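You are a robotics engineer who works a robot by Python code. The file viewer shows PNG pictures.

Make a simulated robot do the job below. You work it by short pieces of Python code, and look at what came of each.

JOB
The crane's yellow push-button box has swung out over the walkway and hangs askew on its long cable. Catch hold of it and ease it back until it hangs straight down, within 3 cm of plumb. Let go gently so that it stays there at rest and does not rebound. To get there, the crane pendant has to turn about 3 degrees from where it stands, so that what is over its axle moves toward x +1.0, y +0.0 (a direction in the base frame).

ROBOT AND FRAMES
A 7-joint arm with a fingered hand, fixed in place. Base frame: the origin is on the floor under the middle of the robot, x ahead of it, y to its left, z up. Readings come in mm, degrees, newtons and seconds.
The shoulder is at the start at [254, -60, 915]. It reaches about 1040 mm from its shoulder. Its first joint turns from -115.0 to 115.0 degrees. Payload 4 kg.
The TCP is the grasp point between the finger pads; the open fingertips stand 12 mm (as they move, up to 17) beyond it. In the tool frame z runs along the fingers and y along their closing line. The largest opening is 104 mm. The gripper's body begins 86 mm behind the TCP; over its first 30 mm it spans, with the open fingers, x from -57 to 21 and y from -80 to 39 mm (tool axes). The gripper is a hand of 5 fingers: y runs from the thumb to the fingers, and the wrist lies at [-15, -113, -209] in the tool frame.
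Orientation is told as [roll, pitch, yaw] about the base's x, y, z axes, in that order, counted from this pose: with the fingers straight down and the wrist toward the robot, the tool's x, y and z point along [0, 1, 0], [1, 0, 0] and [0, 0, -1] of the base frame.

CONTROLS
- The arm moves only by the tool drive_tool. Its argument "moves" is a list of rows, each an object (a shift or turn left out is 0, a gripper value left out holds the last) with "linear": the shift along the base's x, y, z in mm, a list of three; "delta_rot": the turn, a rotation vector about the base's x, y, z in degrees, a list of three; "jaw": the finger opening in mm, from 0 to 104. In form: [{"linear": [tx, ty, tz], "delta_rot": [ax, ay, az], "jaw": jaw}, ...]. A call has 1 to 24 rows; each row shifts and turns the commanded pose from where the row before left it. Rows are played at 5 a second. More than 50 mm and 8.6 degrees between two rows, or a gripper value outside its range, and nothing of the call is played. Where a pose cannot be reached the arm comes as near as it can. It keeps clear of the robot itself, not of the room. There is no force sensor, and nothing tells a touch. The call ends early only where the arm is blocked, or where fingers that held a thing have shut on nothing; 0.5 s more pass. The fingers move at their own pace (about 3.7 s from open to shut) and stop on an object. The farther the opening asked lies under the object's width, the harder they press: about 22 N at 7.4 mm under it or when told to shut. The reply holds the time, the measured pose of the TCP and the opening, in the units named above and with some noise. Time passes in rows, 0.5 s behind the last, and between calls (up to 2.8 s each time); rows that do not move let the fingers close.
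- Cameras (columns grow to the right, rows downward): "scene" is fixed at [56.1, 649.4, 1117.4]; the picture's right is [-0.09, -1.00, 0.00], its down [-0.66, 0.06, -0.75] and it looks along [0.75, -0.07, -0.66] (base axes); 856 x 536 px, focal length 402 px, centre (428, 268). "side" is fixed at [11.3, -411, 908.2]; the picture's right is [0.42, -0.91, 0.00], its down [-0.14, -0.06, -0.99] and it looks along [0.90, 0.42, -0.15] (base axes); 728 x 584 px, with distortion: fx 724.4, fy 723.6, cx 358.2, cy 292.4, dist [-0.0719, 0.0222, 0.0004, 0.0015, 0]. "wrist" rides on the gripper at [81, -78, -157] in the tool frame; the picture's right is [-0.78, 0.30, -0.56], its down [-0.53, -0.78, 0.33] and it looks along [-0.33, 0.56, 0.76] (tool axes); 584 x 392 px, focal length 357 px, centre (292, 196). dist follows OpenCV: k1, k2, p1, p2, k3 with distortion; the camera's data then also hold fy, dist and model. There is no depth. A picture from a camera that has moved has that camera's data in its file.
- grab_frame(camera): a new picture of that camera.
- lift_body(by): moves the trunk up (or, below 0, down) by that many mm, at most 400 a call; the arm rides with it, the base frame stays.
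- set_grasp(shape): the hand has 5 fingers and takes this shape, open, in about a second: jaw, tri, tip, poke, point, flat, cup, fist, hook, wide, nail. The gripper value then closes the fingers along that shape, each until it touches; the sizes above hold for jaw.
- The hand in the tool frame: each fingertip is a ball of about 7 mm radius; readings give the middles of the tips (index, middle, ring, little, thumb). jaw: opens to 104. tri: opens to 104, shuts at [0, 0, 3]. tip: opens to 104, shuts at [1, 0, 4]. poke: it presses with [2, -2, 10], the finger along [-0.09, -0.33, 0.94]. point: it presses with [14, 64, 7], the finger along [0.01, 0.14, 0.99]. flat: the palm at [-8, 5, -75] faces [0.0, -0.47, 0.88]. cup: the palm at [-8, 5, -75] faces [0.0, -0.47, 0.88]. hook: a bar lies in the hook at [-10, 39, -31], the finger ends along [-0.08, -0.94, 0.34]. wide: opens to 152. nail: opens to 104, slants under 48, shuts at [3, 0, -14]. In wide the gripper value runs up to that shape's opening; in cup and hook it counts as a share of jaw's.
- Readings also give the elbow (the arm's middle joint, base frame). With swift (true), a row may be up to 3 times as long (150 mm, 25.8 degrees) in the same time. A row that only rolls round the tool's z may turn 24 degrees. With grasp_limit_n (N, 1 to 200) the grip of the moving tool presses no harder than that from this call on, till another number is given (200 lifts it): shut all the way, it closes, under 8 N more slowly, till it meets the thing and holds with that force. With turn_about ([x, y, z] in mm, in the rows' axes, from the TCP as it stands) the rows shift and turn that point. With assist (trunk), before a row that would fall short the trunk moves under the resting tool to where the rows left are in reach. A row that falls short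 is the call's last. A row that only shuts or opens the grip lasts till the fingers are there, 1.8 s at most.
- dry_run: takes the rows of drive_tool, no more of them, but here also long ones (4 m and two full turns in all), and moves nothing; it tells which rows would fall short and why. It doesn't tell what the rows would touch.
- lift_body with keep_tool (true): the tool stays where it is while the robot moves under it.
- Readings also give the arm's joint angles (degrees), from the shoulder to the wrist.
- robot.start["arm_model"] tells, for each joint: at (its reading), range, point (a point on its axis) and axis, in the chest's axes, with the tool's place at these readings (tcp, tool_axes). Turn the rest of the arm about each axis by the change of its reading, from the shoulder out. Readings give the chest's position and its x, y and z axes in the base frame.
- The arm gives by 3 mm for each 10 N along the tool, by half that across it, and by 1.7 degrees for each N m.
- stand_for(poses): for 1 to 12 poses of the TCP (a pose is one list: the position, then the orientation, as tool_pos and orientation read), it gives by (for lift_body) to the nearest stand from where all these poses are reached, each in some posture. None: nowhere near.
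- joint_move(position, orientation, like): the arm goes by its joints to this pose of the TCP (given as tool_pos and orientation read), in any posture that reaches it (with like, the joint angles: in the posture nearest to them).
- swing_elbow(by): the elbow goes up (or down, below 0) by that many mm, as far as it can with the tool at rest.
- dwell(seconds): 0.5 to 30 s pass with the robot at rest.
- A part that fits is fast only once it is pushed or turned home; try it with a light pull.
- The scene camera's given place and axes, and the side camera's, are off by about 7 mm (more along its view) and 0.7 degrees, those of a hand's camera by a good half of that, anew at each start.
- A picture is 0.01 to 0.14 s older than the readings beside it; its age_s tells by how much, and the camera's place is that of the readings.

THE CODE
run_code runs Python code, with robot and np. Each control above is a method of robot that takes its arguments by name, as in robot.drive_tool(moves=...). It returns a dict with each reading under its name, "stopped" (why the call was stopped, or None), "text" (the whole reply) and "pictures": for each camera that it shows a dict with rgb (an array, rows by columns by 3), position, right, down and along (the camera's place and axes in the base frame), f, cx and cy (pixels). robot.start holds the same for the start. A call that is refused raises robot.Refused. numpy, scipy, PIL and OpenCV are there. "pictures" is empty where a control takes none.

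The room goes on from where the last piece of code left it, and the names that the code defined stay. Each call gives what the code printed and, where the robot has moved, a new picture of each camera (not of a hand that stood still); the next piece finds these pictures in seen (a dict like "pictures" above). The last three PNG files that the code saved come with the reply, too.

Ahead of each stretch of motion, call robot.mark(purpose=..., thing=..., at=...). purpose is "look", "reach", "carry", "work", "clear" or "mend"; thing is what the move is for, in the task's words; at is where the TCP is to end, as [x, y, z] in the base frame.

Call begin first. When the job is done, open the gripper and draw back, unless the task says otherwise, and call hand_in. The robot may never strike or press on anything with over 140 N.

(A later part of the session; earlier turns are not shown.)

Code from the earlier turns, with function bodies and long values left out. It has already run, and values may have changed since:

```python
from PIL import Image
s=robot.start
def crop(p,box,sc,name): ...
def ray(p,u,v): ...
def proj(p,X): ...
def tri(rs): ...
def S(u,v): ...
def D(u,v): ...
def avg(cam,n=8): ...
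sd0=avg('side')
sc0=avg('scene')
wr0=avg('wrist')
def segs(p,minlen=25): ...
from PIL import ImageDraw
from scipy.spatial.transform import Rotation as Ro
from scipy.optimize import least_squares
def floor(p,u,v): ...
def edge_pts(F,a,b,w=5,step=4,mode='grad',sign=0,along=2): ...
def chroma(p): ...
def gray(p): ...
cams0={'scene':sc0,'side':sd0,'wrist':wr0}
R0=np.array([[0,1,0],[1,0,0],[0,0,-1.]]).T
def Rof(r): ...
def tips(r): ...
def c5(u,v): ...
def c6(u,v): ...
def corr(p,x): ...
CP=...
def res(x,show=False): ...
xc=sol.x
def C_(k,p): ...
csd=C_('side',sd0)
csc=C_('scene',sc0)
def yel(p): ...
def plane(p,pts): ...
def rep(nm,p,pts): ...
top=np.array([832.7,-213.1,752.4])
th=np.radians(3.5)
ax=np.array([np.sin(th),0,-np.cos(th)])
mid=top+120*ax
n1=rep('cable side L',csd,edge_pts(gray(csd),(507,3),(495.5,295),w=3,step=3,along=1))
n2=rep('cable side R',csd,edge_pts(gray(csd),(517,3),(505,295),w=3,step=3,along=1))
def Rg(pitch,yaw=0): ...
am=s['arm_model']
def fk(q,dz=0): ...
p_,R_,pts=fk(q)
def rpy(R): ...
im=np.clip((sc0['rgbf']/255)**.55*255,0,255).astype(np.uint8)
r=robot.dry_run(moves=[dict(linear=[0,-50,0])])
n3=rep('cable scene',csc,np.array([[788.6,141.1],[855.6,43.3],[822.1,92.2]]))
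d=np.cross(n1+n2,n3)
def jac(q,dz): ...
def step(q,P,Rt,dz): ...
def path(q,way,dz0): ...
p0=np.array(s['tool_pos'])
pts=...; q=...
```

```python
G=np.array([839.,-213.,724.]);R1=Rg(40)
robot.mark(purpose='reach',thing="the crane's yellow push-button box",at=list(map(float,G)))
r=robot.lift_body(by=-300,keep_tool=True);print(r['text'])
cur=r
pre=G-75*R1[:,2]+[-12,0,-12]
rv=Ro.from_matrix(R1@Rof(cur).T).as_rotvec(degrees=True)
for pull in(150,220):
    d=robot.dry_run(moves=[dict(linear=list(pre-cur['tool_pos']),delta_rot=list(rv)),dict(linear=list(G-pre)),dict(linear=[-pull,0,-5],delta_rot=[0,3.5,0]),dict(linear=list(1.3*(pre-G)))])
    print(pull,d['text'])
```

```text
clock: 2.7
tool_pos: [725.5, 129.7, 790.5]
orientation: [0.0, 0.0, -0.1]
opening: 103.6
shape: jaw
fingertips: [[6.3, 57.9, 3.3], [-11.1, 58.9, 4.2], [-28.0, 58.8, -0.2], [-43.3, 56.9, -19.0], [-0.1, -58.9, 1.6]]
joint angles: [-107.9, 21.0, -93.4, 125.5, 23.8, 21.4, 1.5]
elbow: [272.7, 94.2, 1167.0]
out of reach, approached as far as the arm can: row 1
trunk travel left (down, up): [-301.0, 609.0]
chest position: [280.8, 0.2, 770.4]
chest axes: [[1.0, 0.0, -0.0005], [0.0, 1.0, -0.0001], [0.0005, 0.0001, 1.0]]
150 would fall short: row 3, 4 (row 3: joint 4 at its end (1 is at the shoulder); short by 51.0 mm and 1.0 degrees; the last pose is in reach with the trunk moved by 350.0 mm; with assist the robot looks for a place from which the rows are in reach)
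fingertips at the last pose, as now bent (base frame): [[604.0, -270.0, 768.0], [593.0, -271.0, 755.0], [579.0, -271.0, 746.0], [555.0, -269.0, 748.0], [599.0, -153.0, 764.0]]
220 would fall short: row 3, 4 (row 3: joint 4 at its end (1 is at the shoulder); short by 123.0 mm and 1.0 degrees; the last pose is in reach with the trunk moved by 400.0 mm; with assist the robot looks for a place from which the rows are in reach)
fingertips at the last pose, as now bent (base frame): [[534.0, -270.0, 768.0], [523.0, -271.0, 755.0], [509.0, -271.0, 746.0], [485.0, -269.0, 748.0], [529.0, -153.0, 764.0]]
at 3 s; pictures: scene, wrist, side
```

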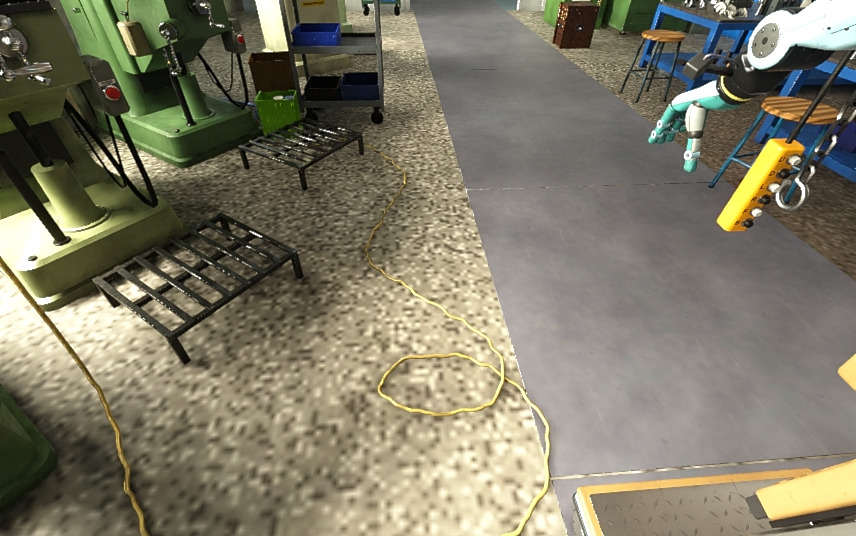

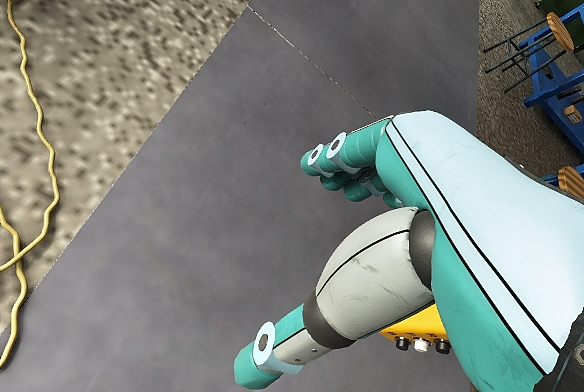

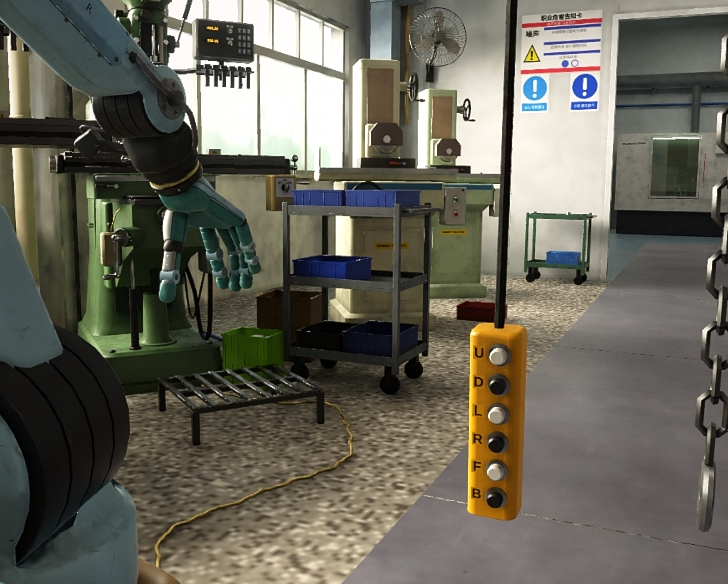

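```python
_fk=fk
def cx(dz): return np.interp(dz,[-450,-300,-149,0],[60,47,27,0])
def fk(q,dz=0):
    p,R,pts=_fk(q,dz);o=np.array([cx(dz),0,0]);return p+o,R,pts+o
qn=np.array(cur['joint angles']);print(fk(qn,-148)[0])
print(np.round(path(np.array(am['at']),[(p0,Rof(s),-148,10)],0)))
for pit,dz in[(40,-330),(40,-380),(40,-430),(45,-350),(50,-330)]:
    R1_=Rg(pit);g=G;pre_=g+[-75,0,30];e=g+[-170,0,-5];R2=Rg(pit+3.5);out=e+[-70,0,50]
    qs=path(qn,[(pre_,R1_,-148,14),(pre_,R1_,dz,10),(g,R1_,dz,3),(e,R2,dz,6),(out,R2,dz,3)],-148)
    print(pit,dz)
    for q,d_ in zip(qs,[-148]+[dz]*4):
        pts=fk(q,d_)[2];print('   ',np.round(q),'elbow',np.round(pts[3]),np.round(pts[4]),'wrist',np.round(pts[5]))
    poses=[list(map(float,np.r_[a,rpy(b)])) for a,b in((pre_,R1_),(g,R1_),(e,R2),(out,R2))]
    print(robot.stand_for(poses=poses)['text'])
```

```text
[724.57397559 130.38289771 789.1423012 ]
[[-108.   21.  -94.  125.   25.   22.    1.]]
40 -330
    [-53.  16. -66. 143.  44. -26.  53.] elbow [ 391.   26. 1170.] [ 480.  -16. 1090.] wrist [ 594. -100.  877.]
    [ -80.   45. -124.  130.   67.   27.   27.] elbow [386. 215. 901.] [468. 120. 915.] wrist [ 594. -100.  877.]
    [ -70.   44. -108.  124.   71.   21.   31.] elbow [439. 196. 899.] [530. 108. 902.] wrist [ 669. -100.  847.]
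    [ -91.   47. -138.  142.   65.   27.   18.] elbow [325. 229. 898.] [398. 125. 907.] wrist [ 507. -100.  852.]
    [ -92.   52. -155.  141.   54.   40.   18.] elbow [307. 254. 874.] [358. 143. 908.] wrist [ 437. -100.  902.]
by: 400.0
40 -380
    [-53.  16. -66. 143.  44. -26.  53.] elbow [ 391.   26. 1170.] [ 480.  -16. 1090.] wrist [ 594. -100.  877.]
    [ -78.   47. -129.  124.   61.   35.   32.] elbow [397. 221. 843.] [474. 126. 876.] wrist [ 594. -100.  877.]
    [ -69.   47. -115.  119.   64.   30.   36.] elbow [446. 205. 839.] [533. 116. 862.] wrist [ 669. -100.  847.]
    [ -88.   49. -142.  136.   58.   36.   23.] elbow [342. 240. 836.] [407. 135. 865.] wrist [ 507. -100.  852.]
    [ -90.   52. -158.  134.   49.   47.   21.] elbow [321. 252. 826.] [365. 145. 876.] wrist [ 437. -100.  902.]
by: 400.0
40 -430
    [-53.  16. -66. 143.  44. -26.  53.] elbow [ 391.   26. 1170.] [ 480.  -16. 1090.] wrist [ 594. -100.  877.]
    [ -75.   49. -134.  118.   59.   44.   34.] elbow [419. 223. 786.] [487. 129. 838.] wrist [ 594. -100.  877.]
    [ -67.   49. -121.  113.   62.   40.   38.] elbow [462. 210. 779.] [543. 121. 822.] wrist [ 669. -100.  847.]
    [ -84.   51. -146.  129.   55.   46.   25.] elbow [368. 245. 779.] [423. 141. 826.] wrist [ 507. -100.  852.]
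    [ -86.   51. -160.  126.   48.   55.   22.] elbow [347. 247. 780.] [382. 143. 844.] wrist [ 437. -100.  902.]
by: 400.0
45 -350
    [-58.  18. -73. 140.  53. -19.  42.] elbow [ 389.   43. 1167.] [ 481.   -3. 1093.] wrist [ 605. -100.  891.]
    [ -78.   46. -126.  125.   56.   34.   34.] elbow [398. 216. 877.] [479. 122. 903.] wrist [ 605. -100.  891.]
    [ -68.   46. -111.  119.   59.   30.   39.] elbow [451. 201. 870.] [541. 113. 887.] wrist [ 680. -100.  861.]
    [ -88.   48. -139.  137.   53.   34.   26.] elbow [340. 234. 873.] [411. 130. 894.] wrist [ 519. -100.  866.]
    [ -91.   51. -154.  135.   45.   45.   23.] elbow [315. 249. 859.] [366. 142. 903.] wrist [ 449. -100.  916.]
by: 400.0
50 -330
    [-63.  26. -82. 138.  58.  -8.  36.] elbow [ 401.   92. 1147.] [ 493.   32. 1085.] wrist [ 618. -100.  905.]
    [ -77.   45. -123.  124.   49.   34.   39.] elbow [398. 208. 903.] [483. 117. 925.] wrist [ 618. -100.  905.]
    [ -67.   45. -108.  117.   51.   31.   44.] elbow [454. 193. 893.] [547. 108. 907.] wrist [ 693. -100.  875.]
    [ -88.   46. -135.  136.   46.   33.   31.] elbow [339. 225. 901.] [415. 124. 917.] wrist [ 532. -100.  878.]
    [ -93.   50. -152.  136.   39.   43.   27.] elbow [307. 243. 886.] [366. 137. 925.] wrist [ 462. -100.  928.]
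by: 400.0
at 3 s; pictures: scene, wrist, side
```

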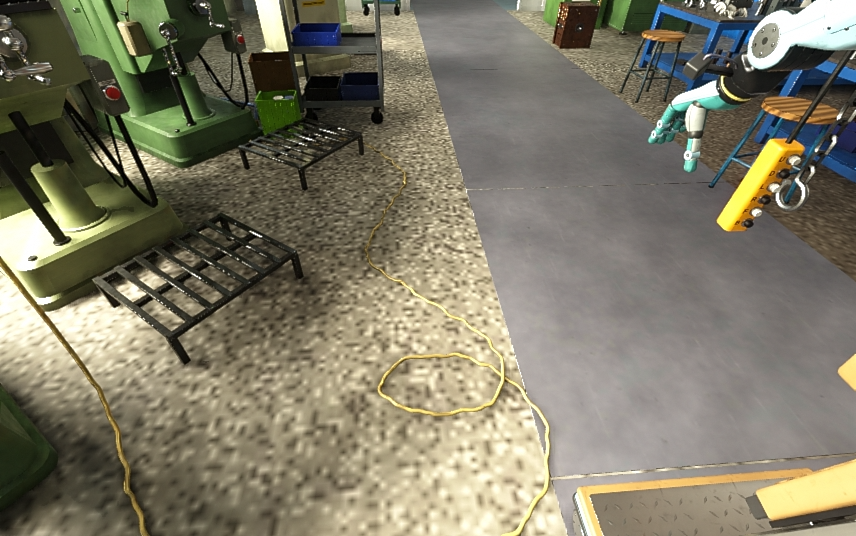

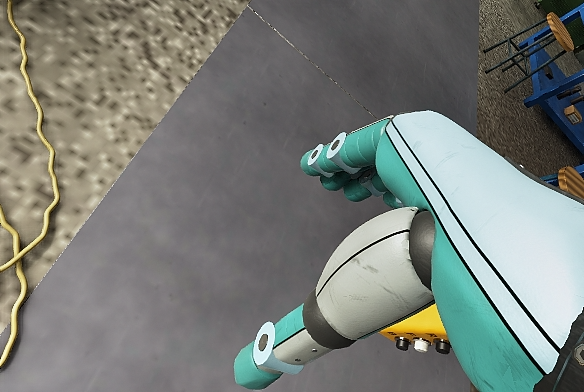

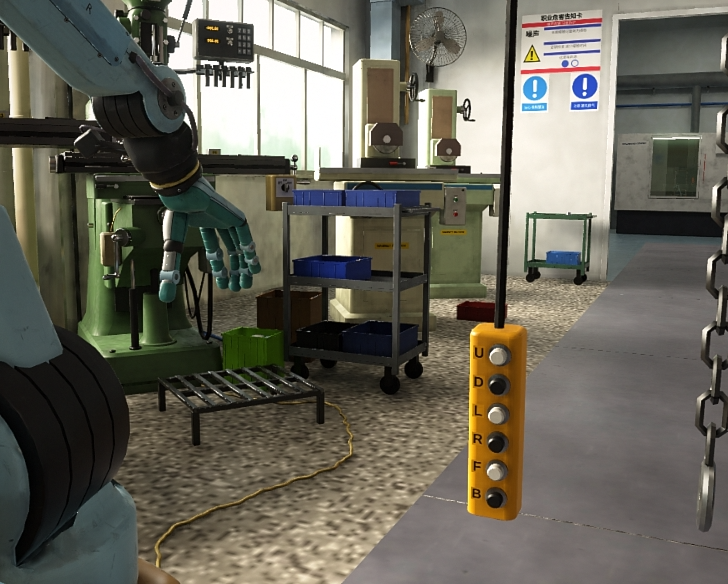

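```python
def sf(*pr): return robot.stand_for(poses=[list(map(float,np.r_[a,rpy(b)])) for a,b in pr])['text']
for pit in(40,45,50):
    for pull in(100,130,160,190,220):
        e=G+[-pull,0,-5];R2=Rg(pit+3.5)
        print(pit,pull,sf((e,R2)),'| out',sf((e+[-55,0,55],R2)),'| up',sf((e+[-35,0,80],R2)),'| all',sf((G,Rg(pit)),(e,R2),(e+[-55,0,55],R2)))
```

```text
40 100 by: 0.0 | out by: -200.0 | up by: 0.0 | all by: -200.0
40 130 by: -100.0 | out by: 300.0 | up by: -200.0 | all by: 300.0
40 160 by: 300.0 | out by: 400.0 | up by: 400.0 | all by: 400.0
40 190 by: 300.0 | out by: 400.0 | up by: 400.0 | all by: 400.0
40 220 by: 300.0 | out by: 400.0 | up by: 400.0 | all by: 400.0
45 100 by: 0.0 | out by: -200.0 | up by: 0.0 | all by: -200.0
45 130 by: -100.0 | out by: -100.0 | up by: -200.0 | all by: -100.0
45 160 by: -200.0 | out by: 400.0 | up by: 400.0 | all by: 400.0
45 190 by: -200.0 | out by: 400.0 | up by: 400.0 | all by: 400.0
45 220 by: 300.0 | out by: 400.0 | up by: 400.0 | all by: 400.0
50 100 by: 0.0 | out by: 0.0 | up by: 0.0 | all by: 0.0
50 130 by: 0.0 | out by: -200.0 | up by: 0.0 | all by: 300.0
50 160 by: -100.0 | out by: 400.0 | up by: -100.0 | all by: 400.0
50 190 by: -200.0 | out by: 400.0 | up by: -100.0 | all by: 400.0
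50 220 by: 300.0 | out by: 400.0 | up by: 400.0 | all by: 400.0
at 3 s; pictures: scene, wrist, side
```

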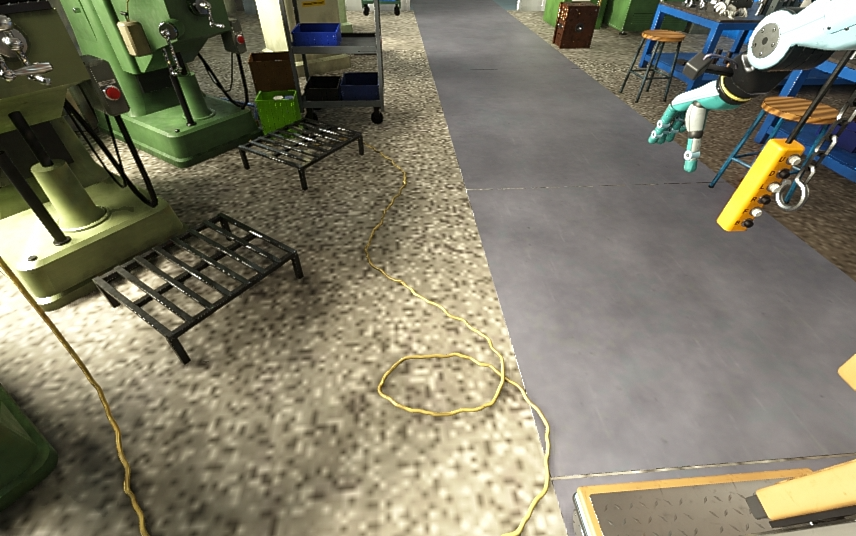

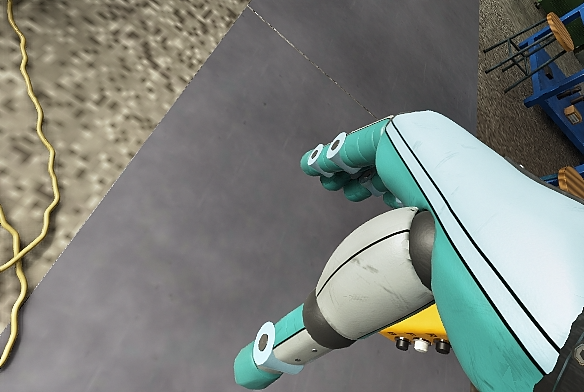

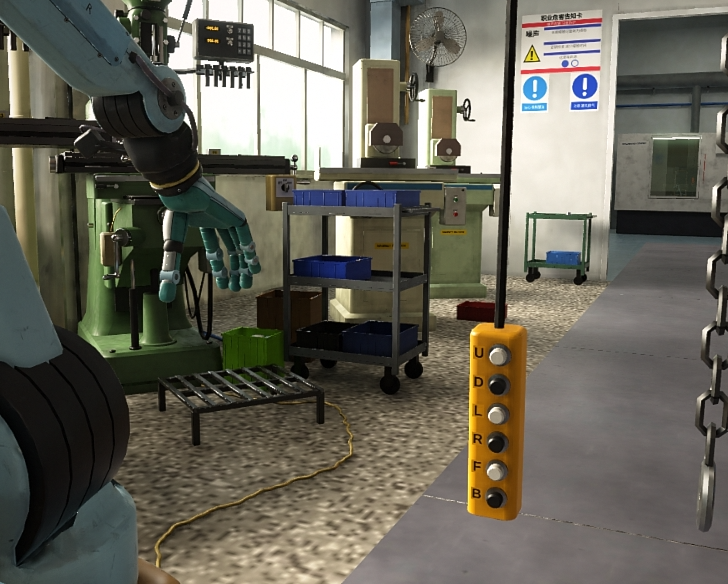

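```python
def cx(dz): return np.interp(dz,[-450,-350,-250,-149,0],[110,80,52,27,0])
R1=Rg(46);G=np.array([839.,-213.,726.]);pre=G+[-75,0,38]
for dz in(-350,):
  for pull in(130,170,210):
    e=G+[-pull,0,-5];R2=Rg(49.5)
    qs=path(qn,[(pre,R1,-148,14),(pre,R1,dz,10),(G,R1,dz,3),(e,R2,dz,6),(e+[-100,0,60],Rg(72),dz,4)],-148)
    print(pull,dz)
    for q,d_ in zip(qs,[-148]+[dz]*4):
        pts=fk(q,d_)[2];print('   ',np.round(q),'elbow',np.round(pts[3]),np.round(pts[4]),'wrist',np.round(pts[5]))
def ease(n,a=.25):
    t=(np.arange(n)+.5)/n;v=np.minimum(1,np.minimum(t,1-t)/a);return np.cumsum(v)/v.sum()
def rows(pa,Ra,pb,Rb,n,jaw=None,a=.25):
    rv=Ro.from_matrix(Rb@Ra.T).as_rotvec(degrees=True);f=np.diff(np.r_[0,ease(n,a)])
    out=[dict(linear=[float(x) for x in (np.array(pb)-pa)*k],delta_rot=[float(x) for x in rv*k]) for k in f]
    if jaw is not None: out[0]['jaw']=jaw
    return out
mv=rows(np.array(cur['tool_pos']),Rof(cur),pre,R1,16)
print(max(np.linalg.norm(m['delta_rot']) for m in mv),max(np.linalg.norm(m['linear']) for m in mv))
print(robot.dry_run(moves=mv)['text'])
HP=np.array(s['fingertips']+[[24,74,-50],[-58,74,-50],[24,-68,-40],[21,0,-72],[81,-78,-157],[110,-78,-157]])
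p=np.array(cur['tool_pos']);R=Rof(cur)
for m in mv:
    p=p+m['linear'];R=Ro.from_rotvec(m['delta_rot'],degrees=True).as_matrix()@R
    X=p+HP@R.T;dd=np.maximum(np.abs(X-[830,-213,632])-[35,30,120],0)
    print(np.round(p),round(np.linalg.norm(dd,axis=1).min()),round(np.hypot(X[:,0]-828,X[:,1]+213).min()))
```

```text
130 -350
    [-63.  20. -80. 139.  57. -15.  37.] elbow [ 383.   59. 1164.] [ 478.    8. 1096.] wrist [ 608. -100.  904.]
    [ -82.   46. -131.  126.   52.   36.   35.] elbow [405. 219. 880.] [483. 124. 911.] wrist [ 608. -100.  904.]
    [ -72.   45. -115.  122.   56.   30.   39.] elbow [455. 202. 880.] [544. 113. 896.] wrist [ 683. -100.  866.]
    [ -88.   47. -137.  135.   51.   34.   29.] elbow [373. 228. 877.] [447. 127. 898.] wrist [ 562. -100.  870.]
    [ -83.   50. -148.  123.   26.   61.   25.] elbow [393. 236. 867.] [446. 137. 926.] wrist [ 530. -100.  975.]
170 -350
    [-63.  20. -80. 139.  57. -15.  37.] elbow [ 383.   59. 1164.] [ 478.    8. 1096.] wrist [ 608. -100.  904.]
    [ -82.   46. -131.  126.   52.   36.   35.] elbow [405. 219. 880.] [483. 124. 911.] wrist [ 608. -100.  904.]
    [ -72.   45. -115.  122.   56.   30.   39.] elbow [455. 202. 880.] [544. 113. 896.] wrist [ 683. -100.  866.]
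    [ -91.   49. -144.  139.   49.   35.   26.] elbow [349. 237. 871.] [416. 132. 895.] wrist [ 522. -100.  870.]
    [ -86.   51. -154.  125.   24.   61.   22.] elbow [374. 243. 863.] [419. 141. 924.] wrist [ 490. -100.  975.]
210 -350
    [-63.  20. -80. 139.  57. -15.  37.] elbow [ 383.   59. 1164.] [ 478.    8. 1096.] wrist [ 608. -100.  904.]
    [ -82.   46. -131.  126.   52.   36.   35.] elbow [405. 219. 880.] [483. 124. 911.] wrist [ 608. -100.  904.]
    [ -72.   45. -115.  122.   56.   30.   39.] elbow [455. 202. 880.] [544. 113. 896.] wrist [ 683. -100.  866.]
    [ -95.   51. -152.  142.   47.   37.   22.] elbow [328. 246. 863.] [387. 137. 890.] wrist [ 482. -100.  870.]
    [ -88.   52. -161.  128.   22.   62.   18.] elbow [357. 248. 859.] [393. 144. 922.] wrist [ 450. -100.  975.]
8.165010943690149 28.82270878433648
every row is in reach
fingertips at the last pose, as now bent (base frame): [[770.0, -270.0, 766.0], [758.0, -271.0, 753.0], [743.0, -271.0, 745.0], [719.0, -269.0, 748.0], [765.0, -153.0, 762.0]]
[726. 126. 790.] 265 281
[727. 115. 789.] 250 267
[729.  98. 788.] 227 243
[732.  73. 786.] 196 211
[735.  44. 784.] 162 178
[738.  15. 782.] 133 150
[742. -13. 779.] 108 127
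[745. -42. 777.] 88 111
[748. -70. 775.] 62 100
[751. -99. 773.] 41 73
[ 754. -127.  771.] 29 58
[ 758. -156.  768.] 28 49
[ 760. -181.  766.] 27 58
[ 762. -199.  765.] 30 70
[ 764. -209.  764.] 37 78
[ 764. -213.  764.] 39 81
at 3 s; pictures: scene, wrist, side
```

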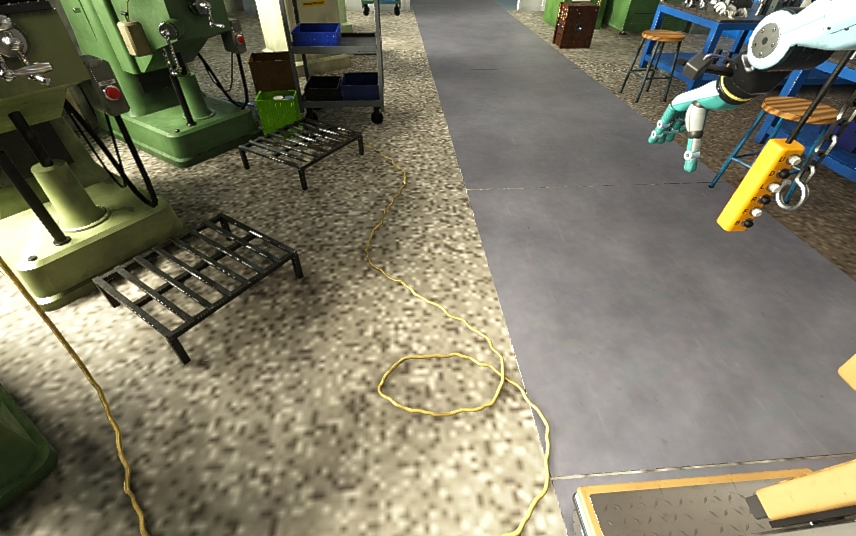

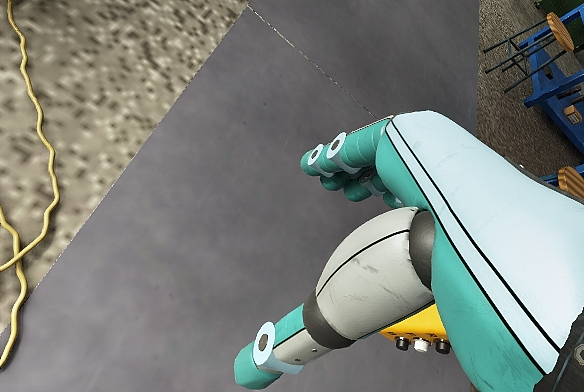

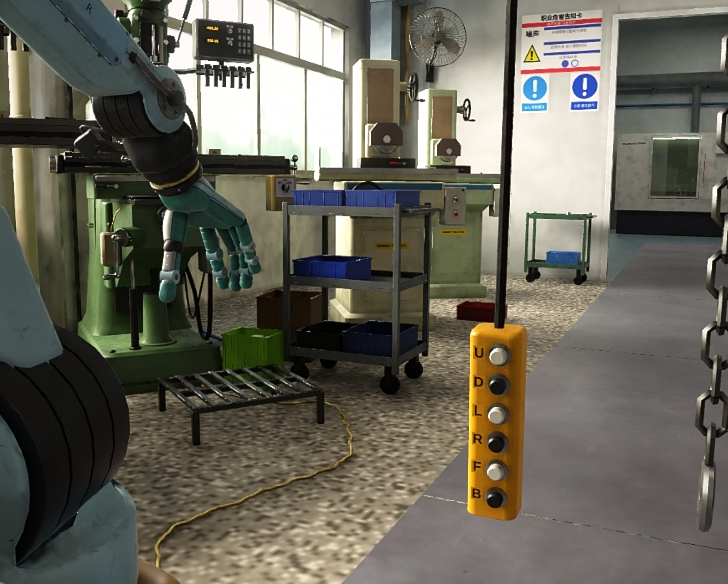

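```python
pre=G+[-75,0,46]
robot.mark(purpose='reach',thing="the crane's yellow push-button box",at=list(map(float,G)))
r=robot.drive_tool(moves=rows(np.array(cur['tool_pos']),Rof(cur),pre,R1,16));print(r['text']);cur=r
rA=r;sdA=avg('side');scA=avg('scene');wrA=avg('wrist')
if r['stopped'] is None and np.linalg.norm(np.array(r['tool_pos'])-pre)<5:
    r=robot.lift_body(by=-190,keep_tool=True);print(r['text']);cur=r
    for pull in(130,170,210):
        d=robot.dry_run(moves=[dict(linear=list(G-cur['tool_pos'])),dict(linear=[-pull,0,-5],delta_rot=[0,3.5,0]),dict(linear=[-90,0,60],delta_rot=[0,20,0])])
        print(pull,d['text'])
```

```text
clock: 7.0
tool_pos: [763.2, -212.5, 772.2]
orientation: [44.1, -0.2, -89.9]
opening: 103.6
shape: jaw
fingertips: [[6.3, 57.9, 3.3], [-11.1, 58.9, 4.2], [-28.0, 58.8, -0.2], [-43.3, 56.9, -19.0], [-0.1, -58.9, 1.6]]
joint angles: [-67.3, 20.9, -84.0, 139.0, 58.2, -13.1, 35.8]
elbow: [377.0, 68.8, 1160.3]
joints allow a turn about the tool's z of: [190.0, -30.0]
trunk travel left (down, up): [-301.0, 609.0]
chest position: [281.3, 0.7, 766.9]
chest axes: [[1.0, 0.0, -0.0005], [0.0, 1.0, 0.0001], [0.0005, -0.0001, 1.0]]
clock: 10.4
tool_pos: [764.1, -211.7, 772.5]
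orientation: [44.0, -0.1, -89.9]
opening: 103.6
shape: jaw
fingertips: [[6.3, 57.9, 3.3], [-11.1, 58.9, 4.2], [-28.0, 58.8, -0.2], [-43.3, 56.9, -19.0], [-0.1, -58.9, 1.6]]
joint angles: [-80.9, 44.6, -127.9, 124.6, 50.3, 33.7, 37.6]
elbow: [391.4, 211.6, 894.6]
trunk travel left (down, up): [-111.0, 799.0]
chest position: [315.8, 0.0, 578.4]
chest axes: [[1.0, 0.0, -0.0006], [0.0, 1.0, -0.0001], [0.0006, 0.0001, 1.0]]
130 every row is in reach
fingertips at the last pose, as now bent (base frame): [[625.0, -272.0, 780.0], [610.0, -273.0, 773.0], [592.0, -273.0, 771.0], [572.0, -271.0, 783.0], [619.0, -155.0, 779.0]]
170 would fall short: row 3 (row 3: joint 3 at its end (1 is at the shoulder); short by 46.0 mm and 9.0 degrees; the last pose is in reach with the trunk moved by 50.0 mm; with assist the robot looks for a place from which the rows are in reach)
fingertips at the last pose, as now bent (base frame): [[585.0, -272.0, 780.0], [570.0, -273.0, 773.0], [552.0, -273.0, 771.0], [532.0, -271.0, 783.0], [579.0, -155.0, 779.0]]
210 would fall short: row 3 (row 3: joint 3 at its end (1 is at the shoulder); short by 103.0 mm and 19.0 degrees; the last pose is in reach with the trunk moved by 600.0 mm; with assist the robot looks for a place from which the rows are in reach)
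fingertips at the last pose, as now bent (base frame): [[545.0, -272.0, 780.0], [530.0, -273.0, 773.0], [512.0, -273.0, 771.0], [492.0, -271.0, 783.0], [539.0, -155.0, 779.0]]
at 10 s; pictures: scene, wrist, side
```

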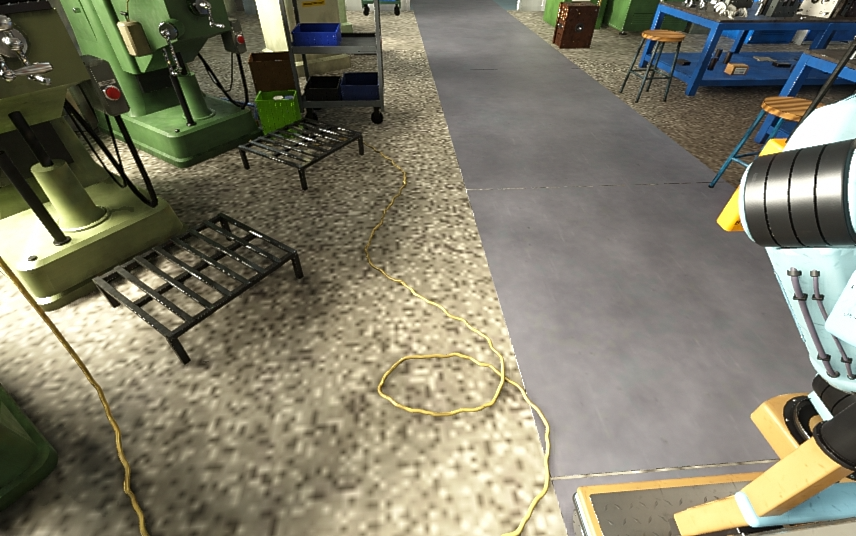

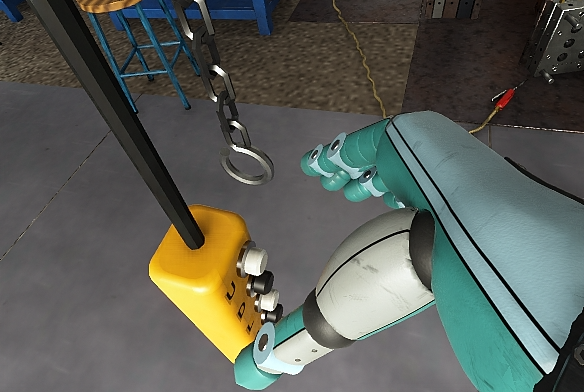

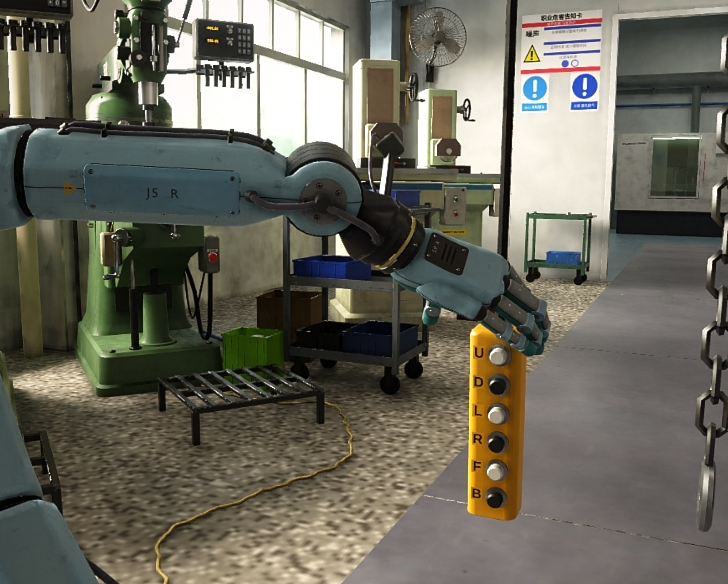

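```python
rB=cur;sdB=avg('side');wrB=avg('wrist');scB=avg('scene')
def CW(p,r):
    M=Rof(r)@Rof(s).T
    return corr(p,np.r_[M@xc[12:15],M@xc[15:18]])
cwB=CW(wrB,rB)
def boxpts(top,th,w=28.5,d=23,h=238):
    M=Ro.from_euler('y',-th,degrees=True).as_matrix()
    V=np.array([[a*d,b*w,-c*h] for c in(0,1) for a,b in((-1,-1),(-1,1),(1,1),(1,-1))])
    return top+V@M.T
def overlay(p,V,box,scl,name,extra=[]):
    im=Image.fromarray(p['rgb']).crop(box);im=im.resize((im.width*scl,im.height*scl),Image.BICUBIC);d=ImageDraw.Draw(im)
    f=lambda X:tuple((proj(p,X)+.5-box[:2])*scl)
    for i in range(4):
        for a,b in((i,(i+1)%4),(4+i,4+(i+1)%4),(i,i+4)):d.line([f(V[a]),f(V[b])],fill=(255,0,0))
    for X in extra:
        u,v=f(X);d.ellipse([u-3,v-3,u+3,v+3],outline=(0,255,0))
    im.save(name)
BT=[tri([ray(C_(k,cams0[k]),*uv) for k,uv in c])[0] for c in CP]
overlay(cwB,boxpts(top,3.5),(120,170,320,392),5,'a.png',BT+list(tips(rB)))
overlay(C_('side',sdB),boxpts(top,3.5),(400,260,580,540),4,'b.png',BT+list(tips(rB)))
overlay(C_('scene',scA),boxpts(top,3.5),(700,80,856,250),6,'c.png',BT+list(tips(rA)))
```

```text
at 10 s; pictures: a.png, b.png, c.png
```

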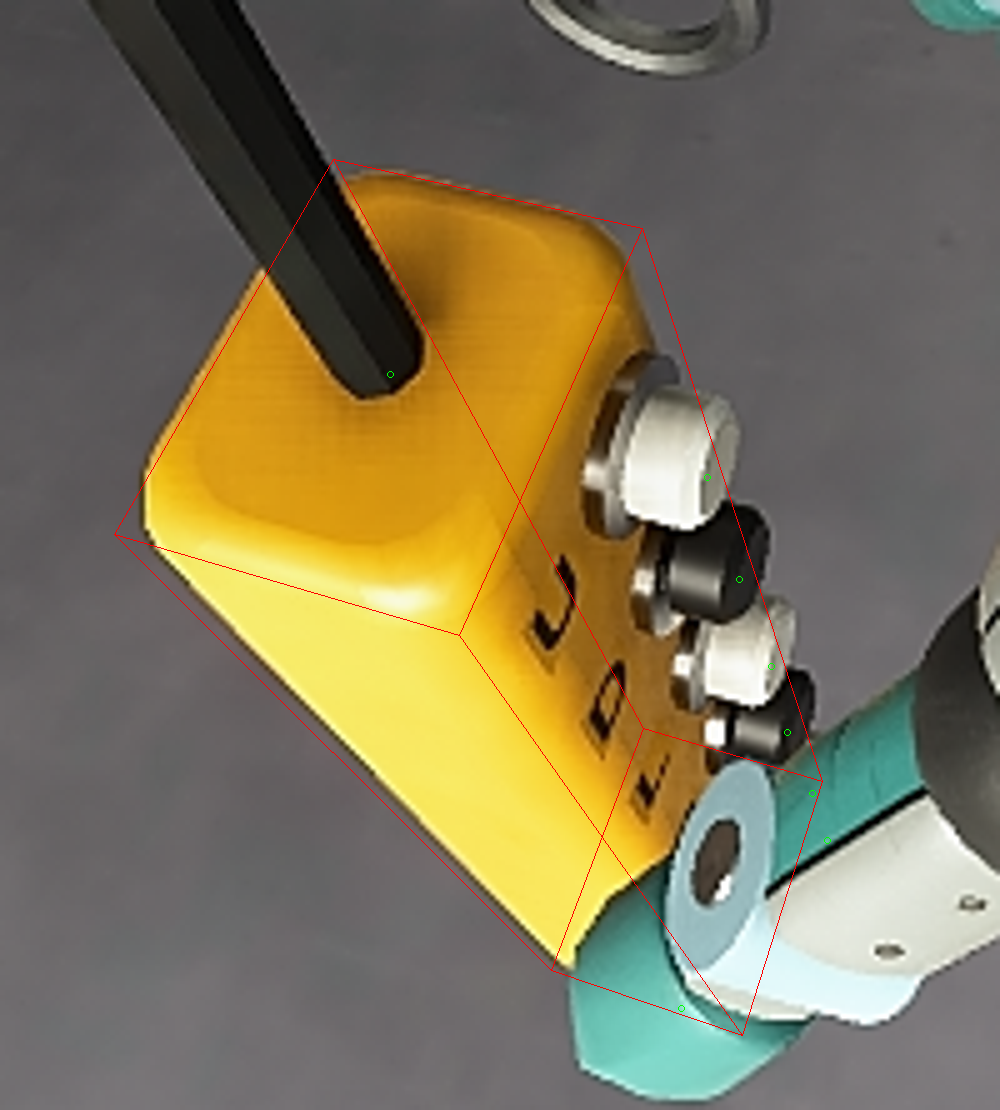

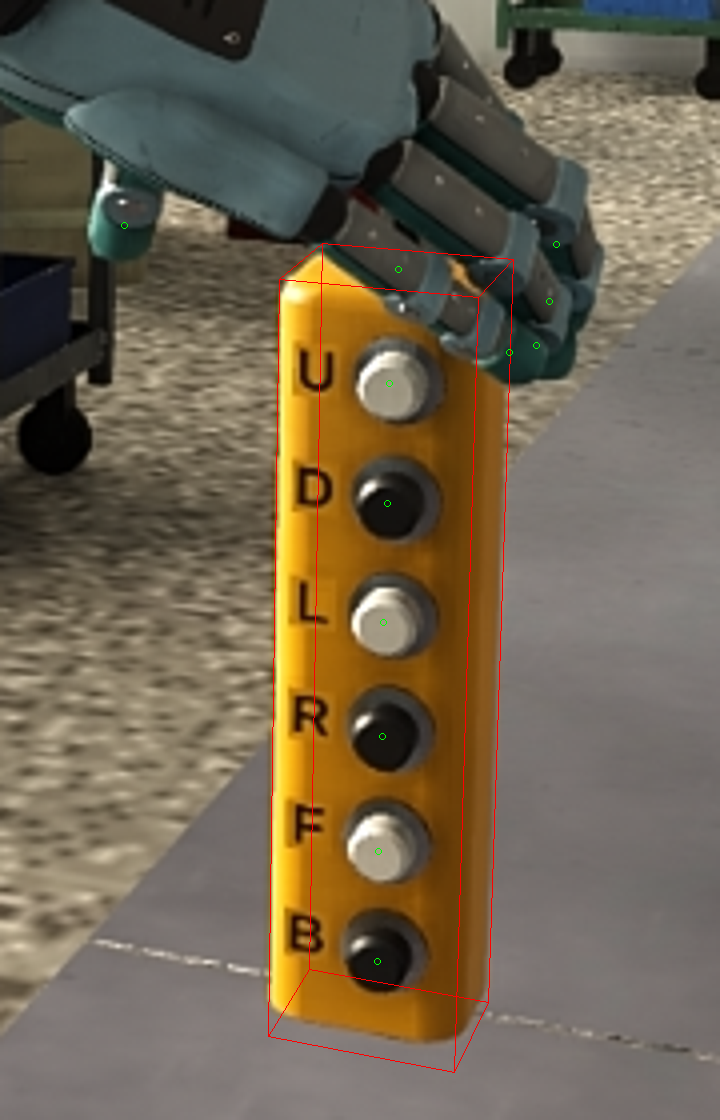

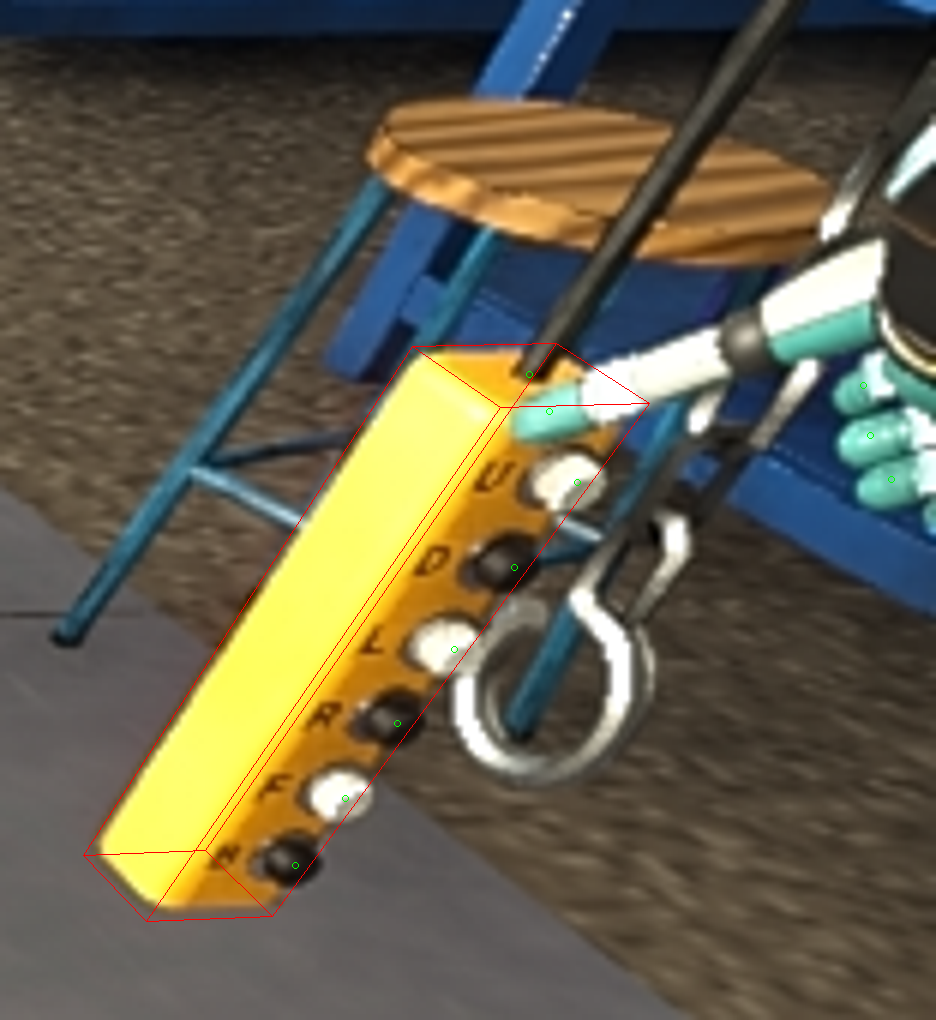

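```python
def lin(p): return (p['rgbf']/255)
def yel2(p):
    f=p['rgbf'];return (f[...,0]-f[...,2])
def w5(u,v): return (120+u/5-.4,170+v/5-.4)
E=[]
E.append((cwB,edge_pts(yel(cwB),w5(175,567),w5(555,950),w=3,step=2,along=1)))
rep('wrist back',*E[-1])
cwA=CW(wrA,rA)
dA=proj(cwA,top)-proj(cwB,top);print(dA)
E.append((cwA,edge_pts(yel(cwA),w5(175,567)+dA,w5(555,950)+dA*.5,w=4,step=2,along=1)));rep('wristA back',*E[-1])
for nm,p,a,b in[('side L',csd,(469.8,340),(467.3,505)),('side R',csd,(526.5,338),(520.8,505)),('scene back',csc,(767,143),(718.5,217))]:
    for F in(yel(p),gray(p),p['rgbf'][...,2]):
        pts=edge_pts(F,a,b,w=2.5,step=2,along=1);rep(nm,p,pts)
    E.append((p,edge_pts(yel(p),a,b,w=2.5,step=2,along=1)))
E.append((cwB,edge_pts(yel(cwB),w5(634,290),w5(655,345),w=3,step=1,along=1)))
def silres(x,E,rr=8):
    X,Y,th,w,d=x;M=Ro.from_euler('y',-th,degrees=True).as_matrix();c=np.array([X,Y,752.]);out=[]
    for p,pts in E:
        e=[]
        for q in pts:
            o,dd=ray(p,*q);n=np.cross(dd,M[:,2]);n/=np.linalg.norm(n)
            dist=abs((c-o)@n);sup=abs(n@M[:,0])*(d-rr)+abs(n@M[:,1])*(w-rr)+rr
            e.append(dist-sup)
        out.append(np.array(e))
    return out
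so=least_squares(lambda x:np.concatenate(silres(x,E)),[833,-213,3.5,29,23],loss='soft_l1',f_scale=.3);print(so.x,[(round(e.mean(),2),round(e.std(),2)) for e in silres(so.x,E)])
# cable in wrist
a=rep('cab wL',cwB,edge_pts(gray(cwB),(100,112),(185,241),w=5,step=3,along=1));b=rep('cab wR',cwB,edge_pts(gray(cwB),(135,115),(203,235),w=5,step=3,along=1))
d=np.cross(n1+n2,a+b);print('cable dir',np.degrees(d/d[2]))
for l,ln,n in segs(cwB,25):
    print(np.round(l),round(float(ln)),np.round(np.degrees(np.arcsin(n)),2)) if np.abs(n).min()<.03 else None
for uv in[(0,261),(110,130),(2,82),(380,116),(580,132)]:print(floor(cwB,*uv))
crop(wrB,(0,0,584,392),2,'a.png')
```

```text
wrist back lean 3.25 rms 0.18 51 n [0.3967 0.9177 0.0225]
[-2.15925868  1.19046811]
wristA back lean 3.23 rms 0.23 55 n [0.3946 0.9186 0.0222]
side L lean 3.69 rms 0.31 83 n [ 0.2744 -0.9614  0.0177]
side L lean 3.37 rms 0.14 83 n [ 0.2742 -0.9615  0.0161]
side L lean 5.01 rms 0.64 80 n [ 0.2751 -0.9611  0.0241]
side R lean 3.43 rms 0.07 84 n [ 0.198  -0.9801  0.0119]
side R lean 3.24 rms 0.1 81 n [ 0.1978 -0.9802  0.0112]
side R lean 3.2 rms 0.1 84 n [ 0.1978 -0.9802  0.011 ]
scene back lean 4.05 rms 0.11 45 n [0.7306 0.6808 0.0517]
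scene back lean 3.4 rms 0.06 45 n [0.7288 0.6834 0.0433]
scene back lean 3.38 rms 0.07 37 n [0.7287 0.6834 0.0431]
[ 831.22609911 -213.21550214    3.44817695   28.57376138   25.6688289 ] [(np.float64(-0.05), np.float64(0.18)), (np.float64(-1.23), np.float64(0.22)), (np.float64(0.29), np.float64(0.38)), (np.float64(0.03), np.float64(0.08)), (np.float64(0.74), np.float64(0.57)), (np.float64(-3.87), np.float64(0.07))]
cab wL lean 3.48 rms 0.06 51 n [0.5808 0.8133 0.0354]
cab wR lean 3.35 rms 0.06 46 n [0.6476 0.7611 0.0379]
cable dir [-2.13616706 -0.99839503 57.29577951]
[555.   2. 538.  42.] 43 [ 74.87 -15.13   0.17]
[562.   9. 545.  48.] 42 [ 73.81 -16.19  -0.  ]
[544.  35. 556.   5.] 32 [-74.95  15.04   0.63]
[148. 276. 233. 364.] 122 [23.67 66.29  1.43]
[582. 131. 553. 128.] 29 [  0.14 -40.11  49.89]
[199.   6. 209.  34.] 30 [ 5.515e+01  3.485e+01 -4.000e-02]
[171. 224. 148. 263.] 45 [52.87  0.34 37.13]
[523. 126. 498. 123.] 25 [ -0.2  -40.01  49.99]
[136.  10. 149.  37.] 30 [47.18 42.77  1.7 ]
[253.   9. 211.   9.] 42 [-6.000e-02 -2.608e+01  6.392e+01]
[161.  52. 150.  29.] 26 [-46.85 -43.14   0.72]
[269.  33. 263.   1.] 33 [-65.22 -24.74  -1.36]
[339.  22. 288.  21.] 51 [ -0.17 -27.69  62.31]
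[401. 109. 409.  66.] 45 [-8.671e+01 -4.000e-02 -3.290e+00]
[212.  18. 249.  19.] 38 [  0.35  27.56 -62.44]
[328. 110. 289. 107.] 39 [  0.05 -40.39  49.61]
[ 86. 156. 105. 135.] 28 [-36.85  -0.15 -53.15]
[185. 280. 154. 271.] 32 [ -1.2  -73.32  16.64]
[1957.6370751  -328.92153859    0.        ]
[1963.81367408 -977.69813231    0.        ]
[ 2.88811985e+03 -1.22530289e+03  1.13686838e-13]
[  842.25424423 -1228.62522403     0.        ]
[  186.96672833 -1239.57297726     0.        ]
at 10 s; pictures: a.png
```

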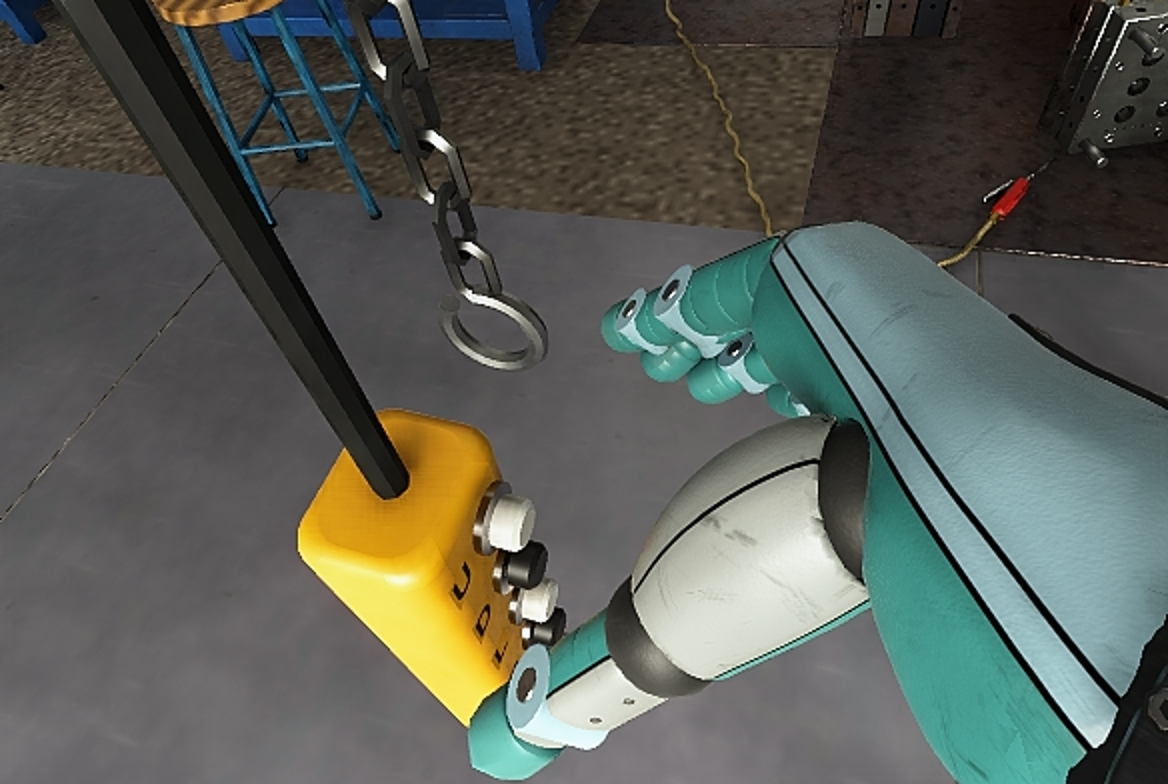

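```python
G=np.array([840.5,-213.5,725.])
robot.mark(purpose='reach',thing="the crane's yellow push-button box",at=list(map(float,G)))
r=robot.drive_tool(moves=rows(np.array(cur['tool_pos']),Rof(cur),G,R1,9,jaw=78,a=.35));print(r['text']);cur=r
rC=r;sdC=avg('side');wrC=avg('wrist');scC=avg('scene')
top=np.array([833.5,-213.5,752.])
overlay(CW(wrC,rC),boxpts(top,3.3,29,23,233),(180,100,480,392),4,'a.png',list(tips(rC)))
overlay(C_('side',sdC),boxpts(top,3.3,29,23,233),(400,260,580,540),4,'b.png',list(tips(rC)))
print(tips(rC))
```

```text
clock: 12.5
tool_pos: [839.8, -213.3, 723.8]
orientation: [44.0, -0.1, -89.9]
opening: 77.8
shape: jaw
fingertips: [[5.9, 46.2, 4.4], [-10.6, 45.3, 4.0], [-26.7, 47.1, -0.2], [-41.9, 47.6, -14.8], [-0.3, -47.1, 3.5]]
joint angles: [-70.3, 43.4, -110.4, 120.6, 54.7, 26.4, 41.2]
elbow: [445.2, 191.2, 892.8]
joints allow a turn about the tool's z of: [160.0, -40.0]
trunk travel left (down, up): [-111.0, 799.0]
chest position: [315.8, 0.0, 578.4]
chest axes: [[1.0, 0.0, -0.0006], [0.0, 1.0, 0.0], [0.0006, 0.0, 1.0]]
[[ 847.18122174 -259.48548825  724.81402201]
 [ 835.03273343 -258.62619394  713.63834104]
 [ 820.53698602 -260.46574055  705.47872246]
 [ 799.46191378 -261.00262205  705.42314907]
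 [ 841.93330245 -166.2010346   720.99171237]]
at 13 s; pictures: scene, wrist, side, a.png, b.png
```

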